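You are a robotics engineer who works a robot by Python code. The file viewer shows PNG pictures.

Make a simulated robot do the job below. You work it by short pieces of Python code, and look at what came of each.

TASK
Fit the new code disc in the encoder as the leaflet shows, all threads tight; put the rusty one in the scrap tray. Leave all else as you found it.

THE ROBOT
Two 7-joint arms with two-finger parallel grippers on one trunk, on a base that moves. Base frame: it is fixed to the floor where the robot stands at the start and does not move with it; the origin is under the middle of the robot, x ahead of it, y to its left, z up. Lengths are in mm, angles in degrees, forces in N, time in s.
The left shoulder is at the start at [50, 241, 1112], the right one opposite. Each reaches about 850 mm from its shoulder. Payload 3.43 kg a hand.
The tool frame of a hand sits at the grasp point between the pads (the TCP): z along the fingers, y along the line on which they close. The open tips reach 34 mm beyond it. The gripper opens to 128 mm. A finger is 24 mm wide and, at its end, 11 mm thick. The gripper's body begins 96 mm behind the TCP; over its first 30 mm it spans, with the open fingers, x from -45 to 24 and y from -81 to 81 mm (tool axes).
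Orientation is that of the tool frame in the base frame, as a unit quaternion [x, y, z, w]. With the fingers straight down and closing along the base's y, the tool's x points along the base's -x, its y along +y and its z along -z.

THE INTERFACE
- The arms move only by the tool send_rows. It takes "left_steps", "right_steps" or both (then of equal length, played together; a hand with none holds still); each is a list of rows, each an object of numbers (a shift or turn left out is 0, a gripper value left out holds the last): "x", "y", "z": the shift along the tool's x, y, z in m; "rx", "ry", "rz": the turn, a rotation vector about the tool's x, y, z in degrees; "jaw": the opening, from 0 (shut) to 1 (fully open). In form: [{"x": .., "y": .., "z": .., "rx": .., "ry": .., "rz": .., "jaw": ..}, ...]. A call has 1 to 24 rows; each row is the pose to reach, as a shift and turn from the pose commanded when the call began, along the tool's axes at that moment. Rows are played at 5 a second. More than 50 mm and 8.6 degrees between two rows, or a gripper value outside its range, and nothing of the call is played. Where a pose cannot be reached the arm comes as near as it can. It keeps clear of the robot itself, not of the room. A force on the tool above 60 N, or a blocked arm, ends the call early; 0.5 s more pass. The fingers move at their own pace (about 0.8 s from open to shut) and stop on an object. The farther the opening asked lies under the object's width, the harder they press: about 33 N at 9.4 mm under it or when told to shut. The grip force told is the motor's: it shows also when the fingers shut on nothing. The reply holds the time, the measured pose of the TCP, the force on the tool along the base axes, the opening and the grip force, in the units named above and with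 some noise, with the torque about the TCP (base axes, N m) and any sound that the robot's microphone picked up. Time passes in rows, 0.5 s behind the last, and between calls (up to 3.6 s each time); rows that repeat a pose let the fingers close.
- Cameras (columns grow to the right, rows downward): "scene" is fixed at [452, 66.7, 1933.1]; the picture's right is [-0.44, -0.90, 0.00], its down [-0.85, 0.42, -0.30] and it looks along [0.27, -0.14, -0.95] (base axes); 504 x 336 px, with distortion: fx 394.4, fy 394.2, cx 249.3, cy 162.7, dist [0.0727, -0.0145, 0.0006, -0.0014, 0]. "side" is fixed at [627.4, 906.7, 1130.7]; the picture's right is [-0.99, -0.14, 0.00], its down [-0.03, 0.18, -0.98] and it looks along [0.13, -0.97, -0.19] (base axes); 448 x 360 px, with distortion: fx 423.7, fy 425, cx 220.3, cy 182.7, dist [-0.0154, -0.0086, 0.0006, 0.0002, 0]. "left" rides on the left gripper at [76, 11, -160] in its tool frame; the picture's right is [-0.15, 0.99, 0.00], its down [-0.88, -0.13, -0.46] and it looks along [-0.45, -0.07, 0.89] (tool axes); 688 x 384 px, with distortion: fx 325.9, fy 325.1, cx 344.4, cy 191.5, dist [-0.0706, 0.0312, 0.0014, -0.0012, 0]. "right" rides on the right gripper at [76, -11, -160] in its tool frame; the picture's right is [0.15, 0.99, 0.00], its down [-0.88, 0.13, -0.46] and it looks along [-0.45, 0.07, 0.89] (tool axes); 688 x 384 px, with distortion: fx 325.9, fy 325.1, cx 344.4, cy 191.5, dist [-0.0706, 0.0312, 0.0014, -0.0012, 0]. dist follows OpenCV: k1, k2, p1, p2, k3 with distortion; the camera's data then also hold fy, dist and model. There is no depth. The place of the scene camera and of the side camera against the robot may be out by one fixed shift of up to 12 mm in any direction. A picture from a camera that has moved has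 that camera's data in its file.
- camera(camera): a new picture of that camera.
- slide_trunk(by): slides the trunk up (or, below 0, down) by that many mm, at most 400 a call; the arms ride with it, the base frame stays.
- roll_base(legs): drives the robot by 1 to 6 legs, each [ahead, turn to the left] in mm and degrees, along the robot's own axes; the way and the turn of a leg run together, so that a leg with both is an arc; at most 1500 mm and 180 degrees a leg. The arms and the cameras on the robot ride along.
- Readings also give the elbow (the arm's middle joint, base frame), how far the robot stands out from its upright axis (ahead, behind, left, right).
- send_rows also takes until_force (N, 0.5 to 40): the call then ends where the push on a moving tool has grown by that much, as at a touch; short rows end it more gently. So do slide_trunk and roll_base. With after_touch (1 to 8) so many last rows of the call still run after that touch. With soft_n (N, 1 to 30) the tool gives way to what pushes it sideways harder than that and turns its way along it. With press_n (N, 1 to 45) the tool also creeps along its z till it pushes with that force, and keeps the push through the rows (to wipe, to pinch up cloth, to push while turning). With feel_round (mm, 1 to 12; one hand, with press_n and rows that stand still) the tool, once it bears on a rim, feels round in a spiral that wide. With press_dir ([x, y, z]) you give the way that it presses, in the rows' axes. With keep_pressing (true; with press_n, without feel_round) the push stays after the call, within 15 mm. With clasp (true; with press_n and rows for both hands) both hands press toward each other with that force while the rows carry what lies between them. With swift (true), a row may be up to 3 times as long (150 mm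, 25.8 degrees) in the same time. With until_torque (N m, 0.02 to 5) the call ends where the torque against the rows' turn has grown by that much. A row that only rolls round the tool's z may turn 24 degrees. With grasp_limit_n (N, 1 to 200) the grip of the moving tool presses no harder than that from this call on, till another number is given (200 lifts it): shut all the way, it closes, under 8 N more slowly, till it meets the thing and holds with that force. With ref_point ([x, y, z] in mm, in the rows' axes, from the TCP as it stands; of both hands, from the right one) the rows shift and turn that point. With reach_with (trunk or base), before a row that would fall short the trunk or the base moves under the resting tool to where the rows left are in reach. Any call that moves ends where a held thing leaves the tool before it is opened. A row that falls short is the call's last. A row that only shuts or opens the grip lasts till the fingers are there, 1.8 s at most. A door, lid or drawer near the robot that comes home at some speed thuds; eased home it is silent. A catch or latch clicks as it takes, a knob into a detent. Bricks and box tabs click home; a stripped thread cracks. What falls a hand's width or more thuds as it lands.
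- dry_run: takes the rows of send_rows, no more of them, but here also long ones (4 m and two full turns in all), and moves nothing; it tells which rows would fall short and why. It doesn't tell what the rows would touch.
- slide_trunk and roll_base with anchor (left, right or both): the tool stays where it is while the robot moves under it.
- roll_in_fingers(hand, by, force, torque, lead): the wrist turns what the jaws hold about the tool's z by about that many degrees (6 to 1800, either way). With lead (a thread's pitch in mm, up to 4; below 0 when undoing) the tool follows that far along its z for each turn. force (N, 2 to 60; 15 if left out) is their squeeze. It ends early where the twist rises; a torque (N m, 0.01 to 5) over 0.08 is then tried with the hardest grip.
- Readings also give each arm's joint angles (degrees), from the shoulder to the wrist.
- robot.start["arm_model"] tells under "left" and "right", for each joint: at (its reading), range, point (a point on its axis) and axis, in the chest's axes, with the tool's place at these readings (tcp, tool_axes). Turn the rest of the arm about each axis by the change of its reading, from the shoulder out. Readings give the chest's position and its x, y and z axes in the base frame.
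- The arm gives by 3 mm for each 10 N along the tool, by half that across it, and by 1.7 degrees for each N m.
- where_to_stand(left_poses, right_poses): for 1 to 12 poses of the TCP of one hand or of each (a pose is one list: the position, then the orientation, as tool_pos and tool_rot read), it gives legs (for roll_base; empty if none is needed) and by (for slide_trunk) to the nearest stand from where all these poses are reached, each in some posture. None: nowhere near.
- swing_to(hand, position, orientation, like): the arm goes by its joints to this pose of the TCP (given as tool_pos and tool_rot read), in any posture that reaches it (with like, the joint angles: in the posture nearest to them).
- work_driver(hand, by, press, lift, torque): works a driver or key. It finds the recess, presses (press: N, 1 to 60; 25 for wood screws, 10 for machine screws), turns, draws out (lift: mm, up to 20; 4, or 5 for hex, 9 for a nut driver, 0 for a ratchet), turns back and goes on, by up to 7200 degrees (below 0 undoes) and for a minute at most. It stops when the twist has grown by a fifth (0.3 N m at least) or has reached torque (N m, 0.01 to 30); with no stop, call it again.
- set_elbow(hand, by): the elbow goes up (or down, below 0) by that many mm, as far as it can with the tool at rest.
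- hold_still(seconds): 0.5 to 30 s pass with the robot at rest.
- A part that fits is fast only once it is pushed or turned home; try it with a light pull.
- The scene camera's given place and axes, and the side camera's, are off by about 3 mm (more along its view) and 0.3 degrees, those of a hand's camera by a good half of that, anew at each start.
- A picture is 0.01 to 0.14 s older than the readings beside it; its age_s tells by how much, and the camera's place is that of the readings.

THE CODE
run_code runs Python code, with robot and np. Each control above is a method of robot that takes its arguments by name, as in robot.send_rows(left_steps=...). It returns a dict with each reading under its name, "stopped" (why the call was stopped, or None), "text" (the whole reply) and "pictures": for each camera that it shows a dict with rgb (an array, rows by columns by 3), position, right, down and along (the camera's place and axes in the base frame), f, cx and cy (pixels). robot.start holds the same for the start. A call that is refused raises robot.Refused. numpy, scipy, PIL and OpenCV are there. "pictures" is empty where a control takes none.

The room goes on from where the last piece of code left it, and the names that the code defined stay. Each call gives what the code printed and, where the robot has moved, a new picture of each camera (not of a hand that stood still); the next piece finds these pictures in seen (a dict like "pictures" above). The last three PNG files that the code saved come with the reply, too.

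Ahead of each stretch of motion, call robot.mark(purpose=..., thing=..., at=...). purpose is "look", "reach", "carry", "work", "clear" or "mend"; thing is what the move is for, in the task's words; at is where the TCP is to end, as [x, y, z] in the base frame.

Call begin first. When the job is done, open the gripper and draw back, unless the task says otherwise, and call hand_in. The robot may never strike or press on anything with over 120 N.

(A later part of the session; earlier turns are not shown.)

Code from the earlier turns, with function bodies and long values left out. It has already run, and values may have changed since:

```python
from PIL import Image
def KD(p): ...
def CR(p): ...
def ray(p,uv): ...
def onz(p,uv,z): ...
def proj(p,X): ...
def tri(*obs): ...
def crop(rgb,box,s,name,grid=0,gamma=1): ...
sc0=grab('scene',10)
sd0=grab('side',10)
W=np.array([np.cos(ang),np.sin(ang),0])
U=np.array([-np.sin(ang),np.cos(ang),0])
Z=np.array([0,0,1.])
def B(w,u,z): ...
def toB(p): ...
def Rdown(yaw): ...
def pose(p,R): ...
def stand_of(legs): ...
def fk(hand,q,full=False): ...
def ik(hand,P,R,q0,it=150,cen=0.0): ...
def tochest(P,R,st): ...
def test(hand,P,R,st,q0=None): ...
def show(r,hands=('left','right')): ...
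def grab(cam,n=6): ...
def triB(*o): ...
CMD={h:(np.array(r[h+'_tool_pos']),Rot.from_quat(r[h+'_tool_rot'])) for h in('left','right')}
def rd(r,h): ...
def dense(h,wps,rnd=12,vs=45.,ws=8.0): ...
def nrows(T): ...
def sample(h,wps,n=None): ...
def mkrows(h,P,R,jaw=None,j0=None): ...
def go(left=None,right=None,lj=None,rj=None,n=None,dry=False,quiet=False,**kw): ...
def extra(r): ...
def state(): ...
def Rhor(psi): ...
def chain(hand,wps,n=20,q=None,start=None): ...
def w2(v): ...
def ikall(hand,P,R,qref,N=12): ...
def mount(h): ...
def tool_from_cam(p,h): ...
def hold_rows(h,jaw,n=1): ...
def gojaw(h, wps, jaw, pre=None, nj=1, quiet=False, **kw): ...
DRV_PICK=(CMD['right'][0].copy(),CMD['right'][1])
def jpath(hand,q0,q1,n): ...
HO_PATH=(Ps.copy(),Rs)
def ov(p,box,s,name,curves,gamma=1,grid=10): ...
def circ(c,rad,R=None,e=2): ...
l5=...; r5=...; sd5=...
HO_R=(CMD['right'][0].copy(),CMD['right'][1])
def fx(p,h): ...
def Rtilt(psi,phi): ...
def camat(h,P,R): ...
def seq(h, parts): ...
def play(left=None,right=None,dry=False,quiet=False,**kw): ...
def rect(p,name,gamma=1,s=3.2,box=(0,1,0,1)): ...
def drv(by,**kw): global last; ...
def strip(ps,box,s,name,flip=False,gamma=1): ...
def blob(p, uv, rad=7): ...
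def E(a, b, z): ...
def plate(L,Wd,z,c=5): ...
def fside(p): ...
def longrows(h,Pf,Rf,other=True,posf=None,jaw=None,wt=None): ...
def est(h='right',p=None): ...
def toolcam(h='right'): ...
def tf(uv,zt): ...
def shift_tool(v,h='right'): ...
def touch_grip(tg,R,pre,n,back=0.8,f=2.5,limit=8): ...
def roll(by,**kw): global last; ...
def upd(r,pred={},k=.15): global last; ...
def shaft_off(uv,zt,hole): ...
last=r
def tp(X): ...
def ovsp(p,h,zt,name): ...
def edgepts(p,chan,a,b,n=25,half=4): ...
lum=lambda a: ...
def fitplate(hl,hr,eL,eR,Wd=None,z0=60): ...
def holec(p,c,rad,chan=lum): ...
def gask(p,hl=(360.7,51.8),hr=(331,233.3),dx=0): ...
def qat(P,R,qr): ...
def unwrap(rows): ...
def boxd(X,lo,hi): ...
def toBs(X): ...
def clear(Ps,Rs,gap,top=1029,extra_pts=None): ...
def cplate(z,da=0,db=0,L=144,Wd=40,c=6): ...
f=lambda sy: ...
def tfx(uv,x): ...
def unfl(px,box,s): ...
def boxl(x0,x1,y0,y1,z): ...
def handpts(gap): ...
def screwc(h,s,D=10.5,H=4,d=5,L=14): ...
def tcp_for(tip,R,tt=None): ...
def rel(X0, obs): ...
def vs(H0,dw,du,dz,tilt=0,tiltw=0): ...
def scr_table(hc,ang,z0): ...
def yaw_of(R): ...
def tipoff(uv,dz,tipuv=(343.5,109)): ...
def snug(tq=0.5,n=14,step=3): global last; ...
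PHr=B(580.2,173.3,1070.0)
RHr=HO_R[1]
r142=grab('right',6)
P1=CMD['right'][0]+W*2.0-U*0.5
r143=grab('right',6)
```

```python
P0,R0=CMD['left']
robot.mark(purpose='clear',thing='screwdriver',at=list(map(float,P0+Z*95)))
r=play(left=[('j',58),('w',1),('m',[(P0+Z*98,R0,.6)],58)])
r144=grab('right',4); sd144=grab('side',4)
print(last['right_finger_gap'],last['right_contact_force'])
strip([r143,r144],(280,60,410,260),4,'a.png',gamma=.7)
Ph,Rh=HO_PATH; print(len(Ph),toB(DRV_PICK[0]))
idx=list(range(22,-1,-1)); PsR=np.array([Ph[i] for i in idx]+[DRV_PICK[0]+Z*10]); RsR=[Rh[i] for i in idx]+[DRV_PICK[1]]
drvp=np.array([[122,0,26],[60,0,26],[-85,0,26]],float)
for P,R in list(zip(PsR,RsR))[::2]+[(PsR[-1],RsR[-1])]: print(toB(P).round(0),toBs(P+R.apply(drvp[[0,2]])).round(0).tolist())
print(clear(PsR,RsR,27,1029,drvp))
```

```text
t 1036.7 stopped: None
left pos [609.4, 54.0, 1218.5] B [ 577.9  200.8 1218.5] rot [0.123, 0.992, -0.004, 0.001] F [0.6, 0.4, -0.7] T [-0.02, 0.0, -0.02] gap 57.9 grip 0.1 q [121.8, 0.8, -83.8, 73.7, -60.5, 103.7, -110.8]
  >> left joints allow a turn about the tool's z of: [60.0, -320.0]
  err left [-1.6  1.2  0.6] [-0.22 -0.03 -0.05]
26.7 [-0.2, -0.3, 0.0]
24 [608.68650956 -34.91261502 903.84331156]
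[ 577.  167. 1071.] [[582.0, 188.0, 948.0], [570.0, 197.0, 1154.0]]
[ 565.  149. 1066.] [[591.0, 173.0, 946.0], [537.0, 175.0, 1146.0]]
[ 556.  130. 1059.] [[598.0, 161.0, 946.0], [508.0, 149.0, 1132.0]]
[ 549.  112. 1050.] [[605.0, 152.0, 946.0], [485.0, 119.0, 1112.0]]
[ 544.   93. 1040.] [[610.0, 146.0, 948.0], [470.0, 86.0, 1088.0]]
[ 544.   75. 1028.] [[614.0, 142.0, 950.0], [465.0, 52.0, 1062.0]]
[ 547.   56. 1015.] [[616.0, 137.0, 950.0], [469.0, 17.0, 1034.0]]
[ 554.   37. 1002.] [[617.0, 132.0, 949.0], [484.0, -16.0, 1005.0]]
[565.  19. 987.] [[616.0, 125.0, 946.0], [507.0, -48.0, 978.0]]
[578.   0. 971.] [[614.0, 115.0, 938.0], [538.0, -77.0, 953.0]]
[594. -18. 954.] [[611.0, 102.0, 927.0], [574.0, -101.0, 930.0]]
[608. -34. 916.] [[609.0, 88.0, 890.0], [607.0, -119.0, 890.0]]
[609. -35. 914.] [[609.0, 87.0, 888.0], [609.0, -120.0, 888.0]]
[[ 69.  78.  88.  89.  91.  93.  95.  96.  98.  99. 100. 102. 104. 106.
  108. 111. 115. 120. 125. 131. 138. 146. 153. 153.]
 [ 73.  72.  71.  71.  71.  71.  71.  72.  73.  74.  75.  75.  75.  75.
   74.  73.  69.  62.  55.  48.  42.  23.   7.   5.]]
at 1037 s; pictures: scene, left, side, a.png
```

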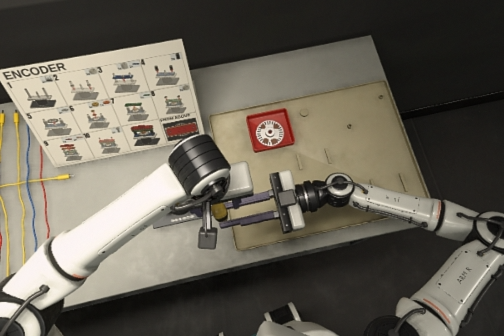

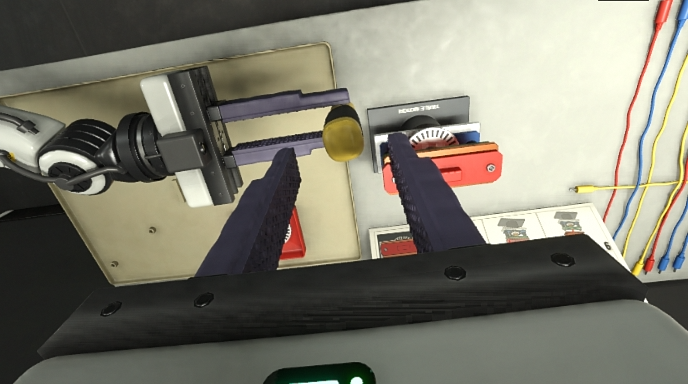

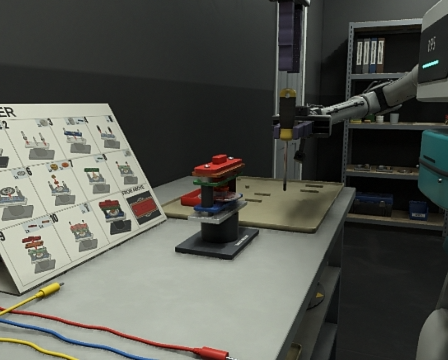

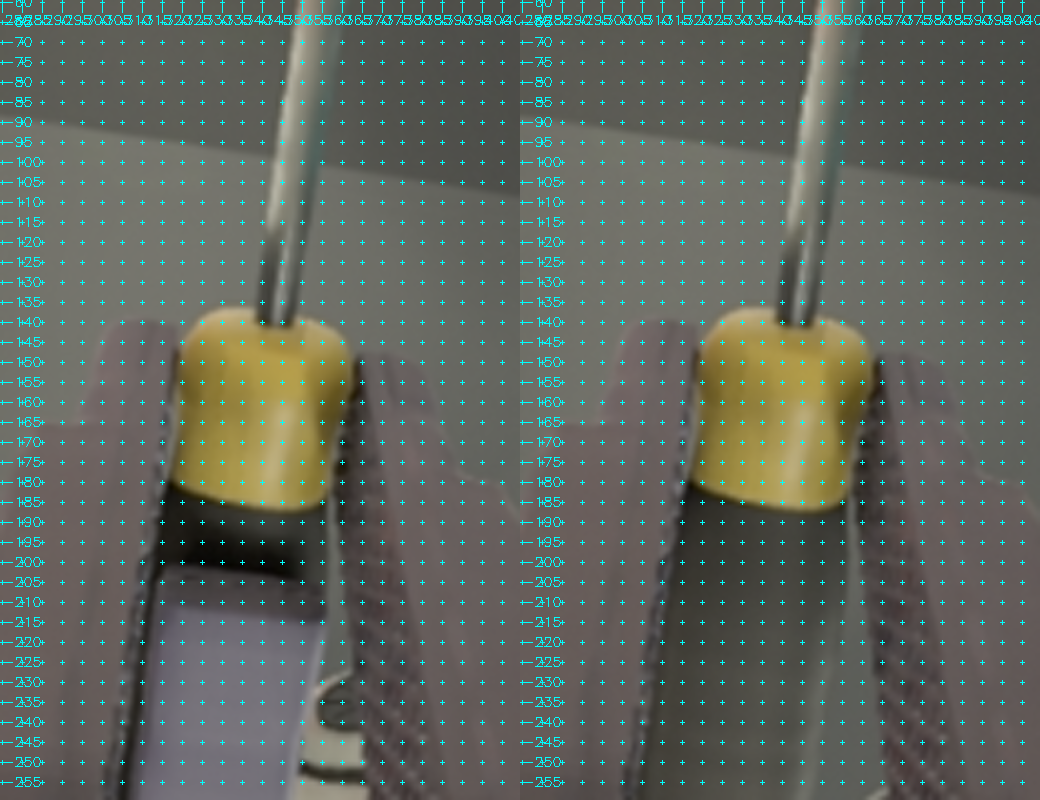

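```python
rowsR=unwrap(mkrows('right',PsR,RsR))
PLrest=B(470,450,1200)
rowsL,endL=seq('left',[('m',[(B(550,260,1228),R0),(PLrest,R0)],None,14),('w',10)])
d=robot.dry_run(left_steps=rowsL,right_steps=rowsR); print(d['text'])
if 'every row' in d['text']:
    robot.mark(purpose='carry',thing='screwdriver (back to its place on the mat)',at=list(map(float,DRV_PICK[0])))
    r=robot.send_rows(left_steps=rowsL,right_steps=rowsR); upd(r,{'left':endL,'right':(PsR[-1],RsR[-1])}); show(r); extra(r)
    r145=grab('right',4); sd145=grab('side',4); print(toB(est('right',r145)))
    strip([sd0,sd145],(260,150,360,235),6,'b.png',gamma=.7)
```

```text
every row is in reach
t 1041.8 stopped: None
left pos [567.2, 322.5, 1200.2] B [ 471.5  451.  1200.2] rot [0.122, 0.992, 0.003, 0.001] F [-0.1, -0.2, -1.1] T [0.0, -0.01, 0.02] gap 57.9 grip 0.2 q [124.6, 51.3, -83.5, 116.2, -54.3, 108.9, -116.9]
right pos [580.7, -181.7, 913.6] B [607.5 -34.8 913.6] rot [0.787, 0.617, 0.002, 0.0] F [0.3, -0.3, 0.4] T [0.02, 0.01, -0.01] gap 26.7 grip 33.1 q [64.1, 66.6, -71.7, 120.5, -101.5, 90.1, -28.8]
  >> left joints allow a turn about the tool's z of: [60.0, -310.0]
  >> right joints allow a turn about the tool's z of: [200.0, -140.0]
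[607.18240458 -34.90043207 912.97701938]
at 1042 s; pictures: scene, right, left, side, b.png
```

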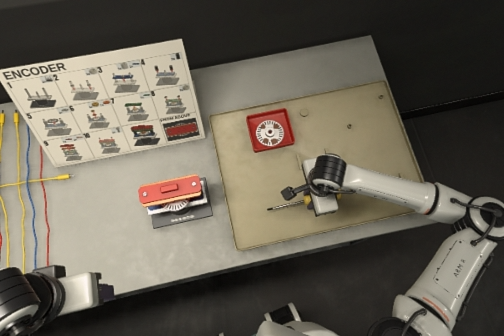

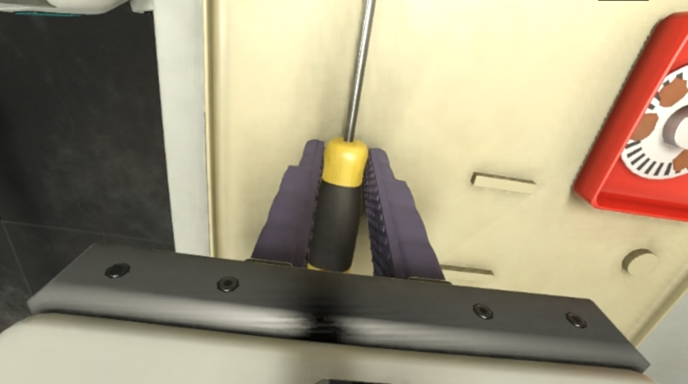

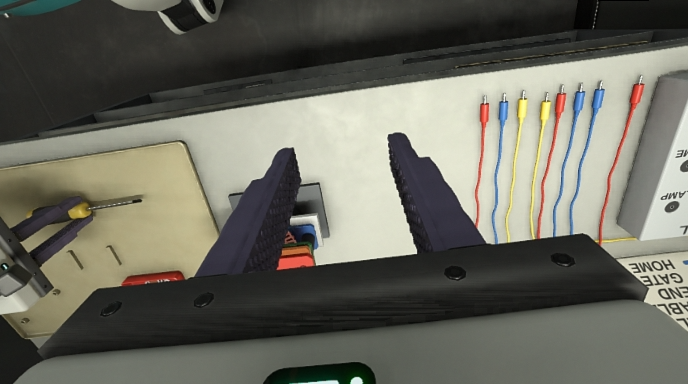

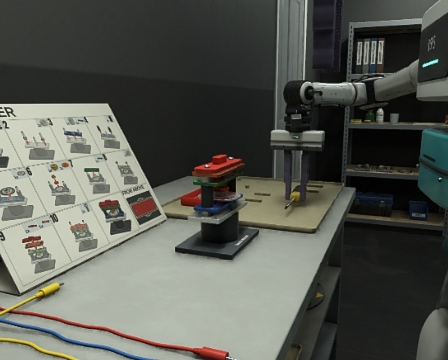

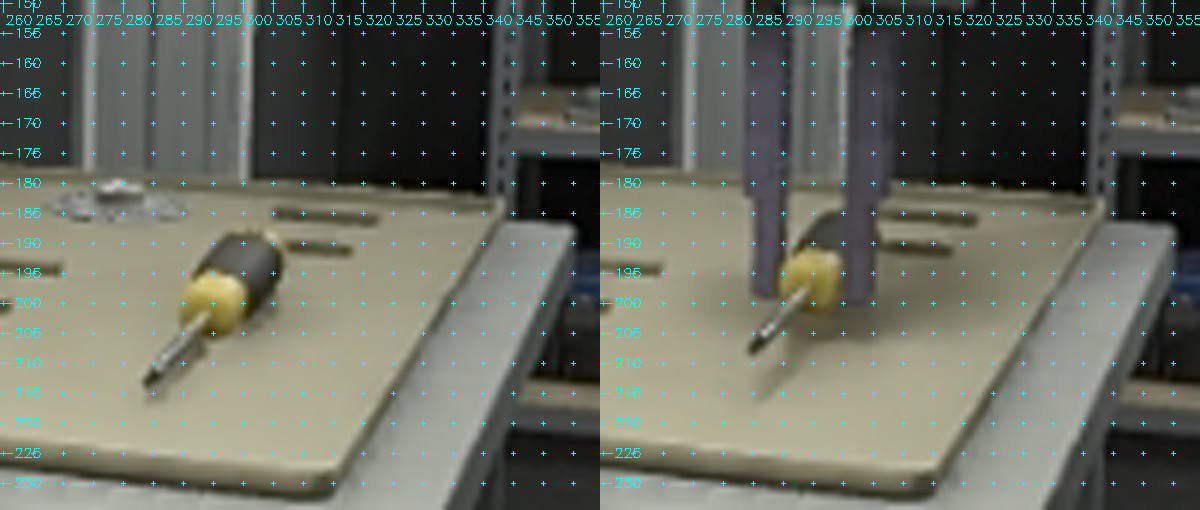

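```python
P0,R0=CMD['right']; P1=P0.copy(); P1[2]=901
r=play(right=[('m',[(P1,R0)],None,5)],until_force=3)
sd146=grab('side',4); strip([sd0,sd146],(260,150,360,235),6,'b.png',gamma=.7)
```

```text
t 1043.4 stopped: stopped in row 5 (right hand): the force on the tool changed by as much as was asked; the commanded pose now lies on the row's line, as far along as the tool got
right pos [581.4, -181.9, 903.5] B [608.2 -34.8 903.5] rot [0.788, 0.616, 0.0, 0.0] F [-0.9, 0.0, 0.4] T [0.01, 0.03, -0.06] gap 26.7 grip 32.5 q [63.1, 66.0, -72.2, 119.6, -102.7, 89.1, -28.9]
  >> right joints allow a turn about the tool's z of: [200.0, -140.0]
  >> stopped in row 5 (right hand): the force on the tool changed by as much as was asked; the commanded pose now lies on the row's line, as far along as the tool got
  err right [-0.1  0.1  2.5] [-0.06  0.04  0.01]
at 1043 s; pictures: scene, right, side, b.png
```

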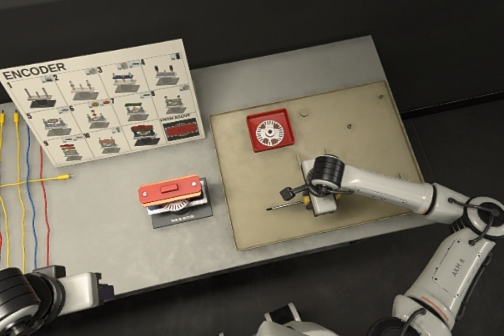

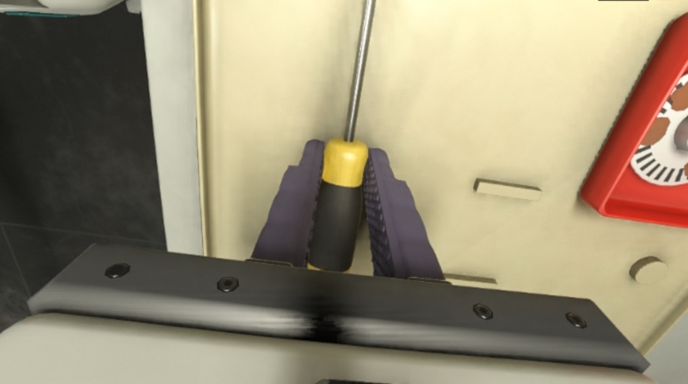

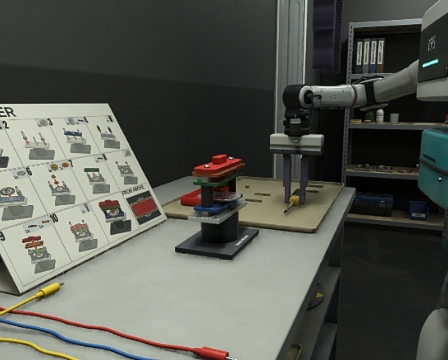

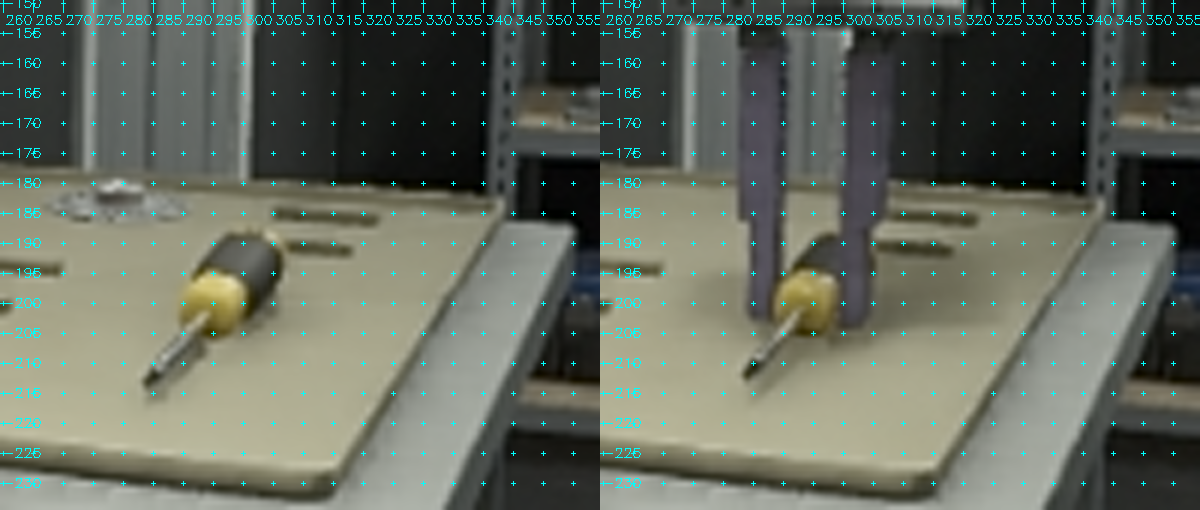

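```python
P0,R0=CMD['right']; Pr=B(540,-170,1080)
robot.mark(purpose='clear',thing='screwdriver',at=list(map(float,Pr)))
r=play(right=[('j',50),('w',2),('m',[(P0+Z*55,R0,.5),(Pr,R0,.8)],50),('w',1)])
sc150=grab('scene',6); sd150=grab('side',6)
Image.fromarray(np.vstack([np.clip(p['rgb'],0,255).astype('uint8') for p in(sc0,sc150)])).resize((1008,1344),Image.BICUBIC).save('a.png')
strip([sd0,sd150],(160,140,360,265),3,'b.png',gamma=.8)
dif=np.abs(sc0['rgb'].astype(float)-sc150['rgb']).mean(2); Image.fromarray(np.clip(dif*4,0,255).astype('uint8')).resize((1008,672),Image.BICUBIC).save('c.png')
```

```text
t 1046.9 stopped: None
right pos [483.8, -297.5, 1080.9] B [ 541.7 -170.7 1080.9] rot [0.788, 0.616, 0.001, 0.001] F [-0.4, -0.7, -0.2] T [-0.01, 0.0, -0.03] gap 49.8 grip 0.0 q [76.9, 95.4, -54.6, 124.9, -75.7, 107.4, -48.8]
  >> right joints allow a turn about the tool's z of: [220.0, -120.0]
  err right [ 1.7 -0.7  0.9] [-0.08 -0.12  0.01]
at 1047 s; pictures: scene, right, side, a.png, b.png, c.png
```

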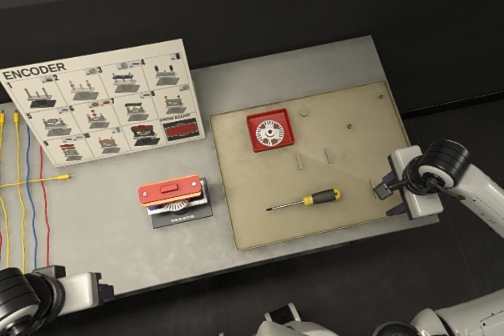

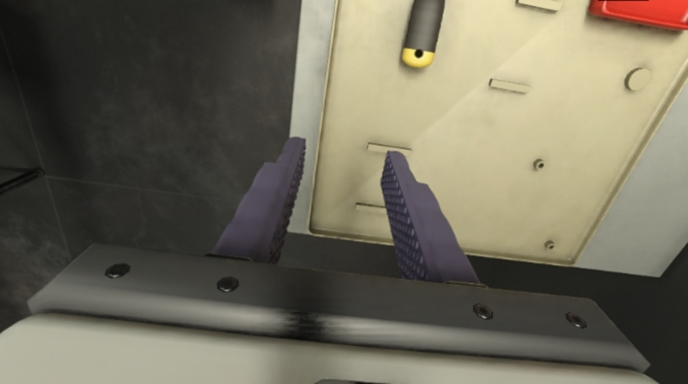

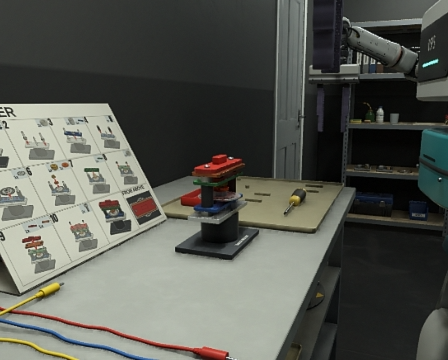

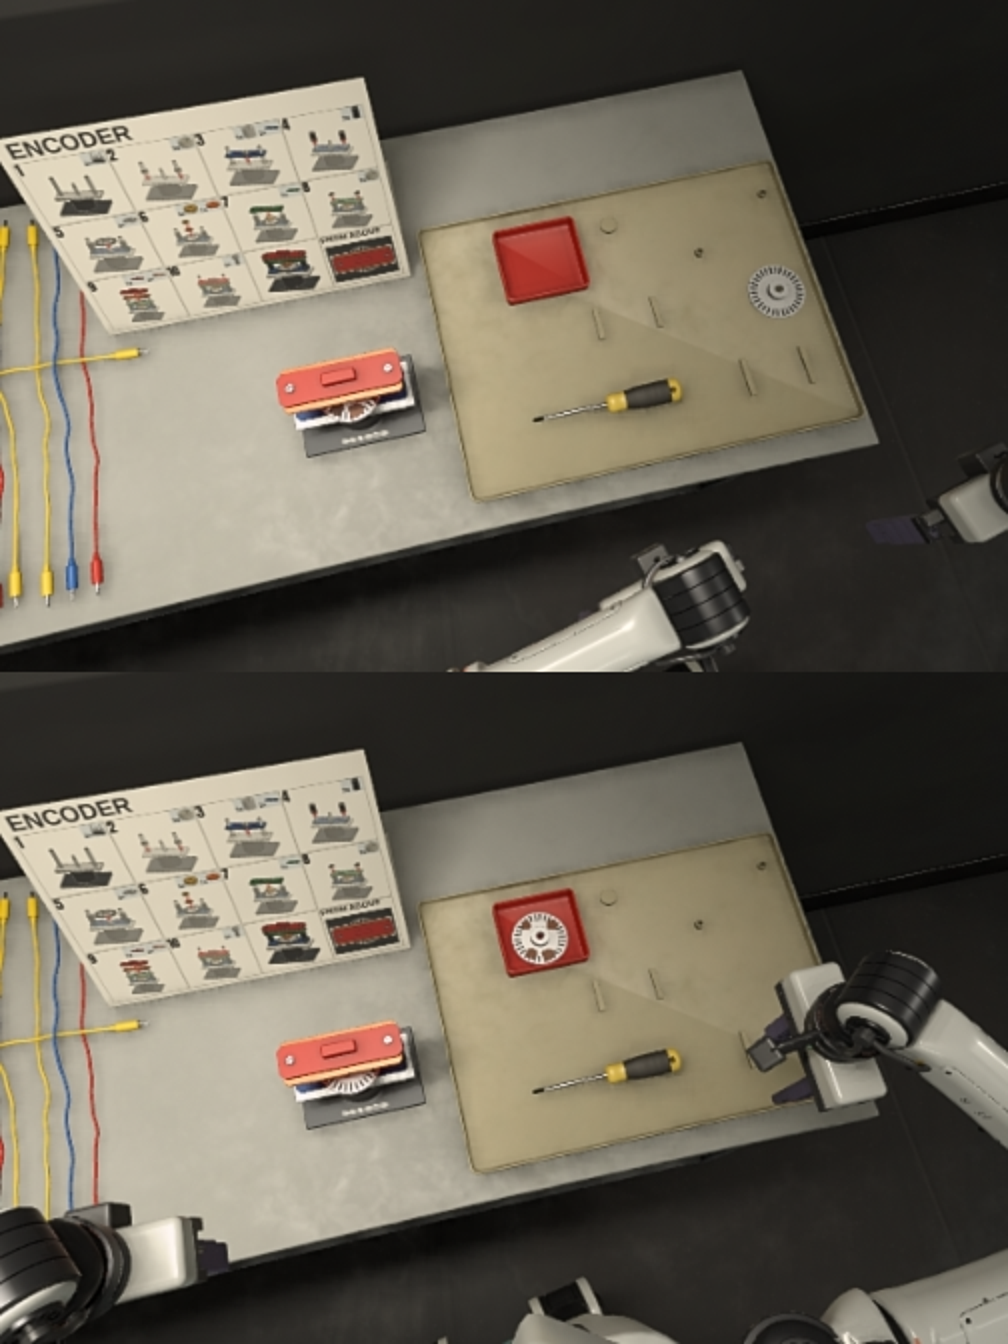

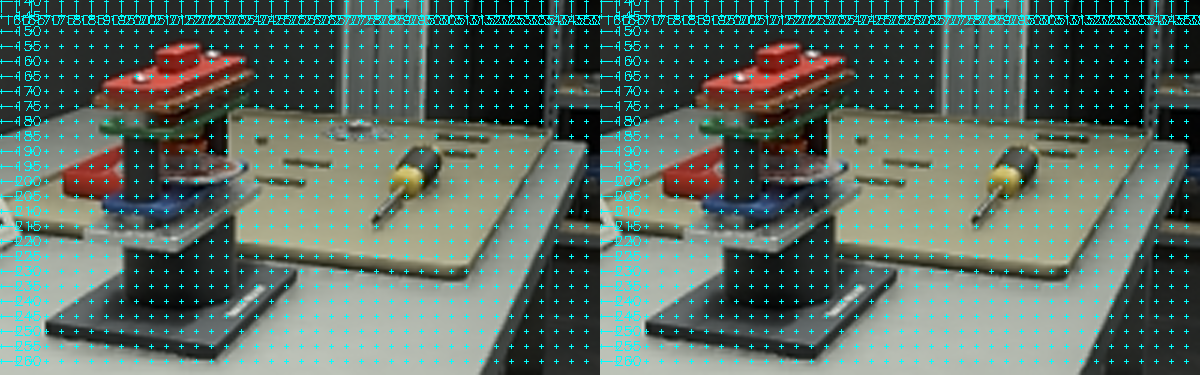

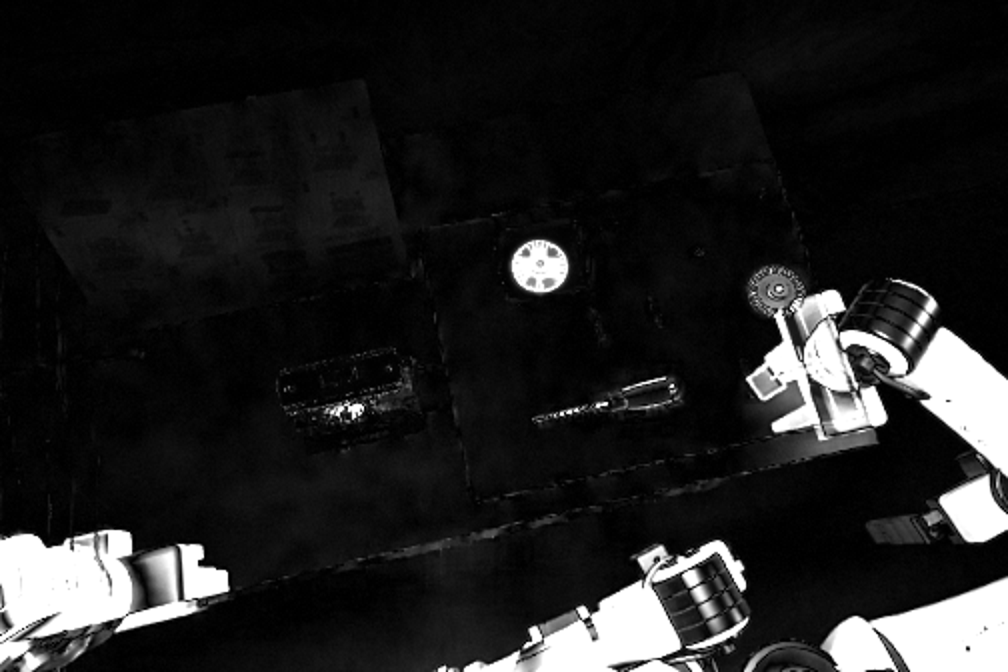

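Request:
hand_in()

```text
Handed in.
```

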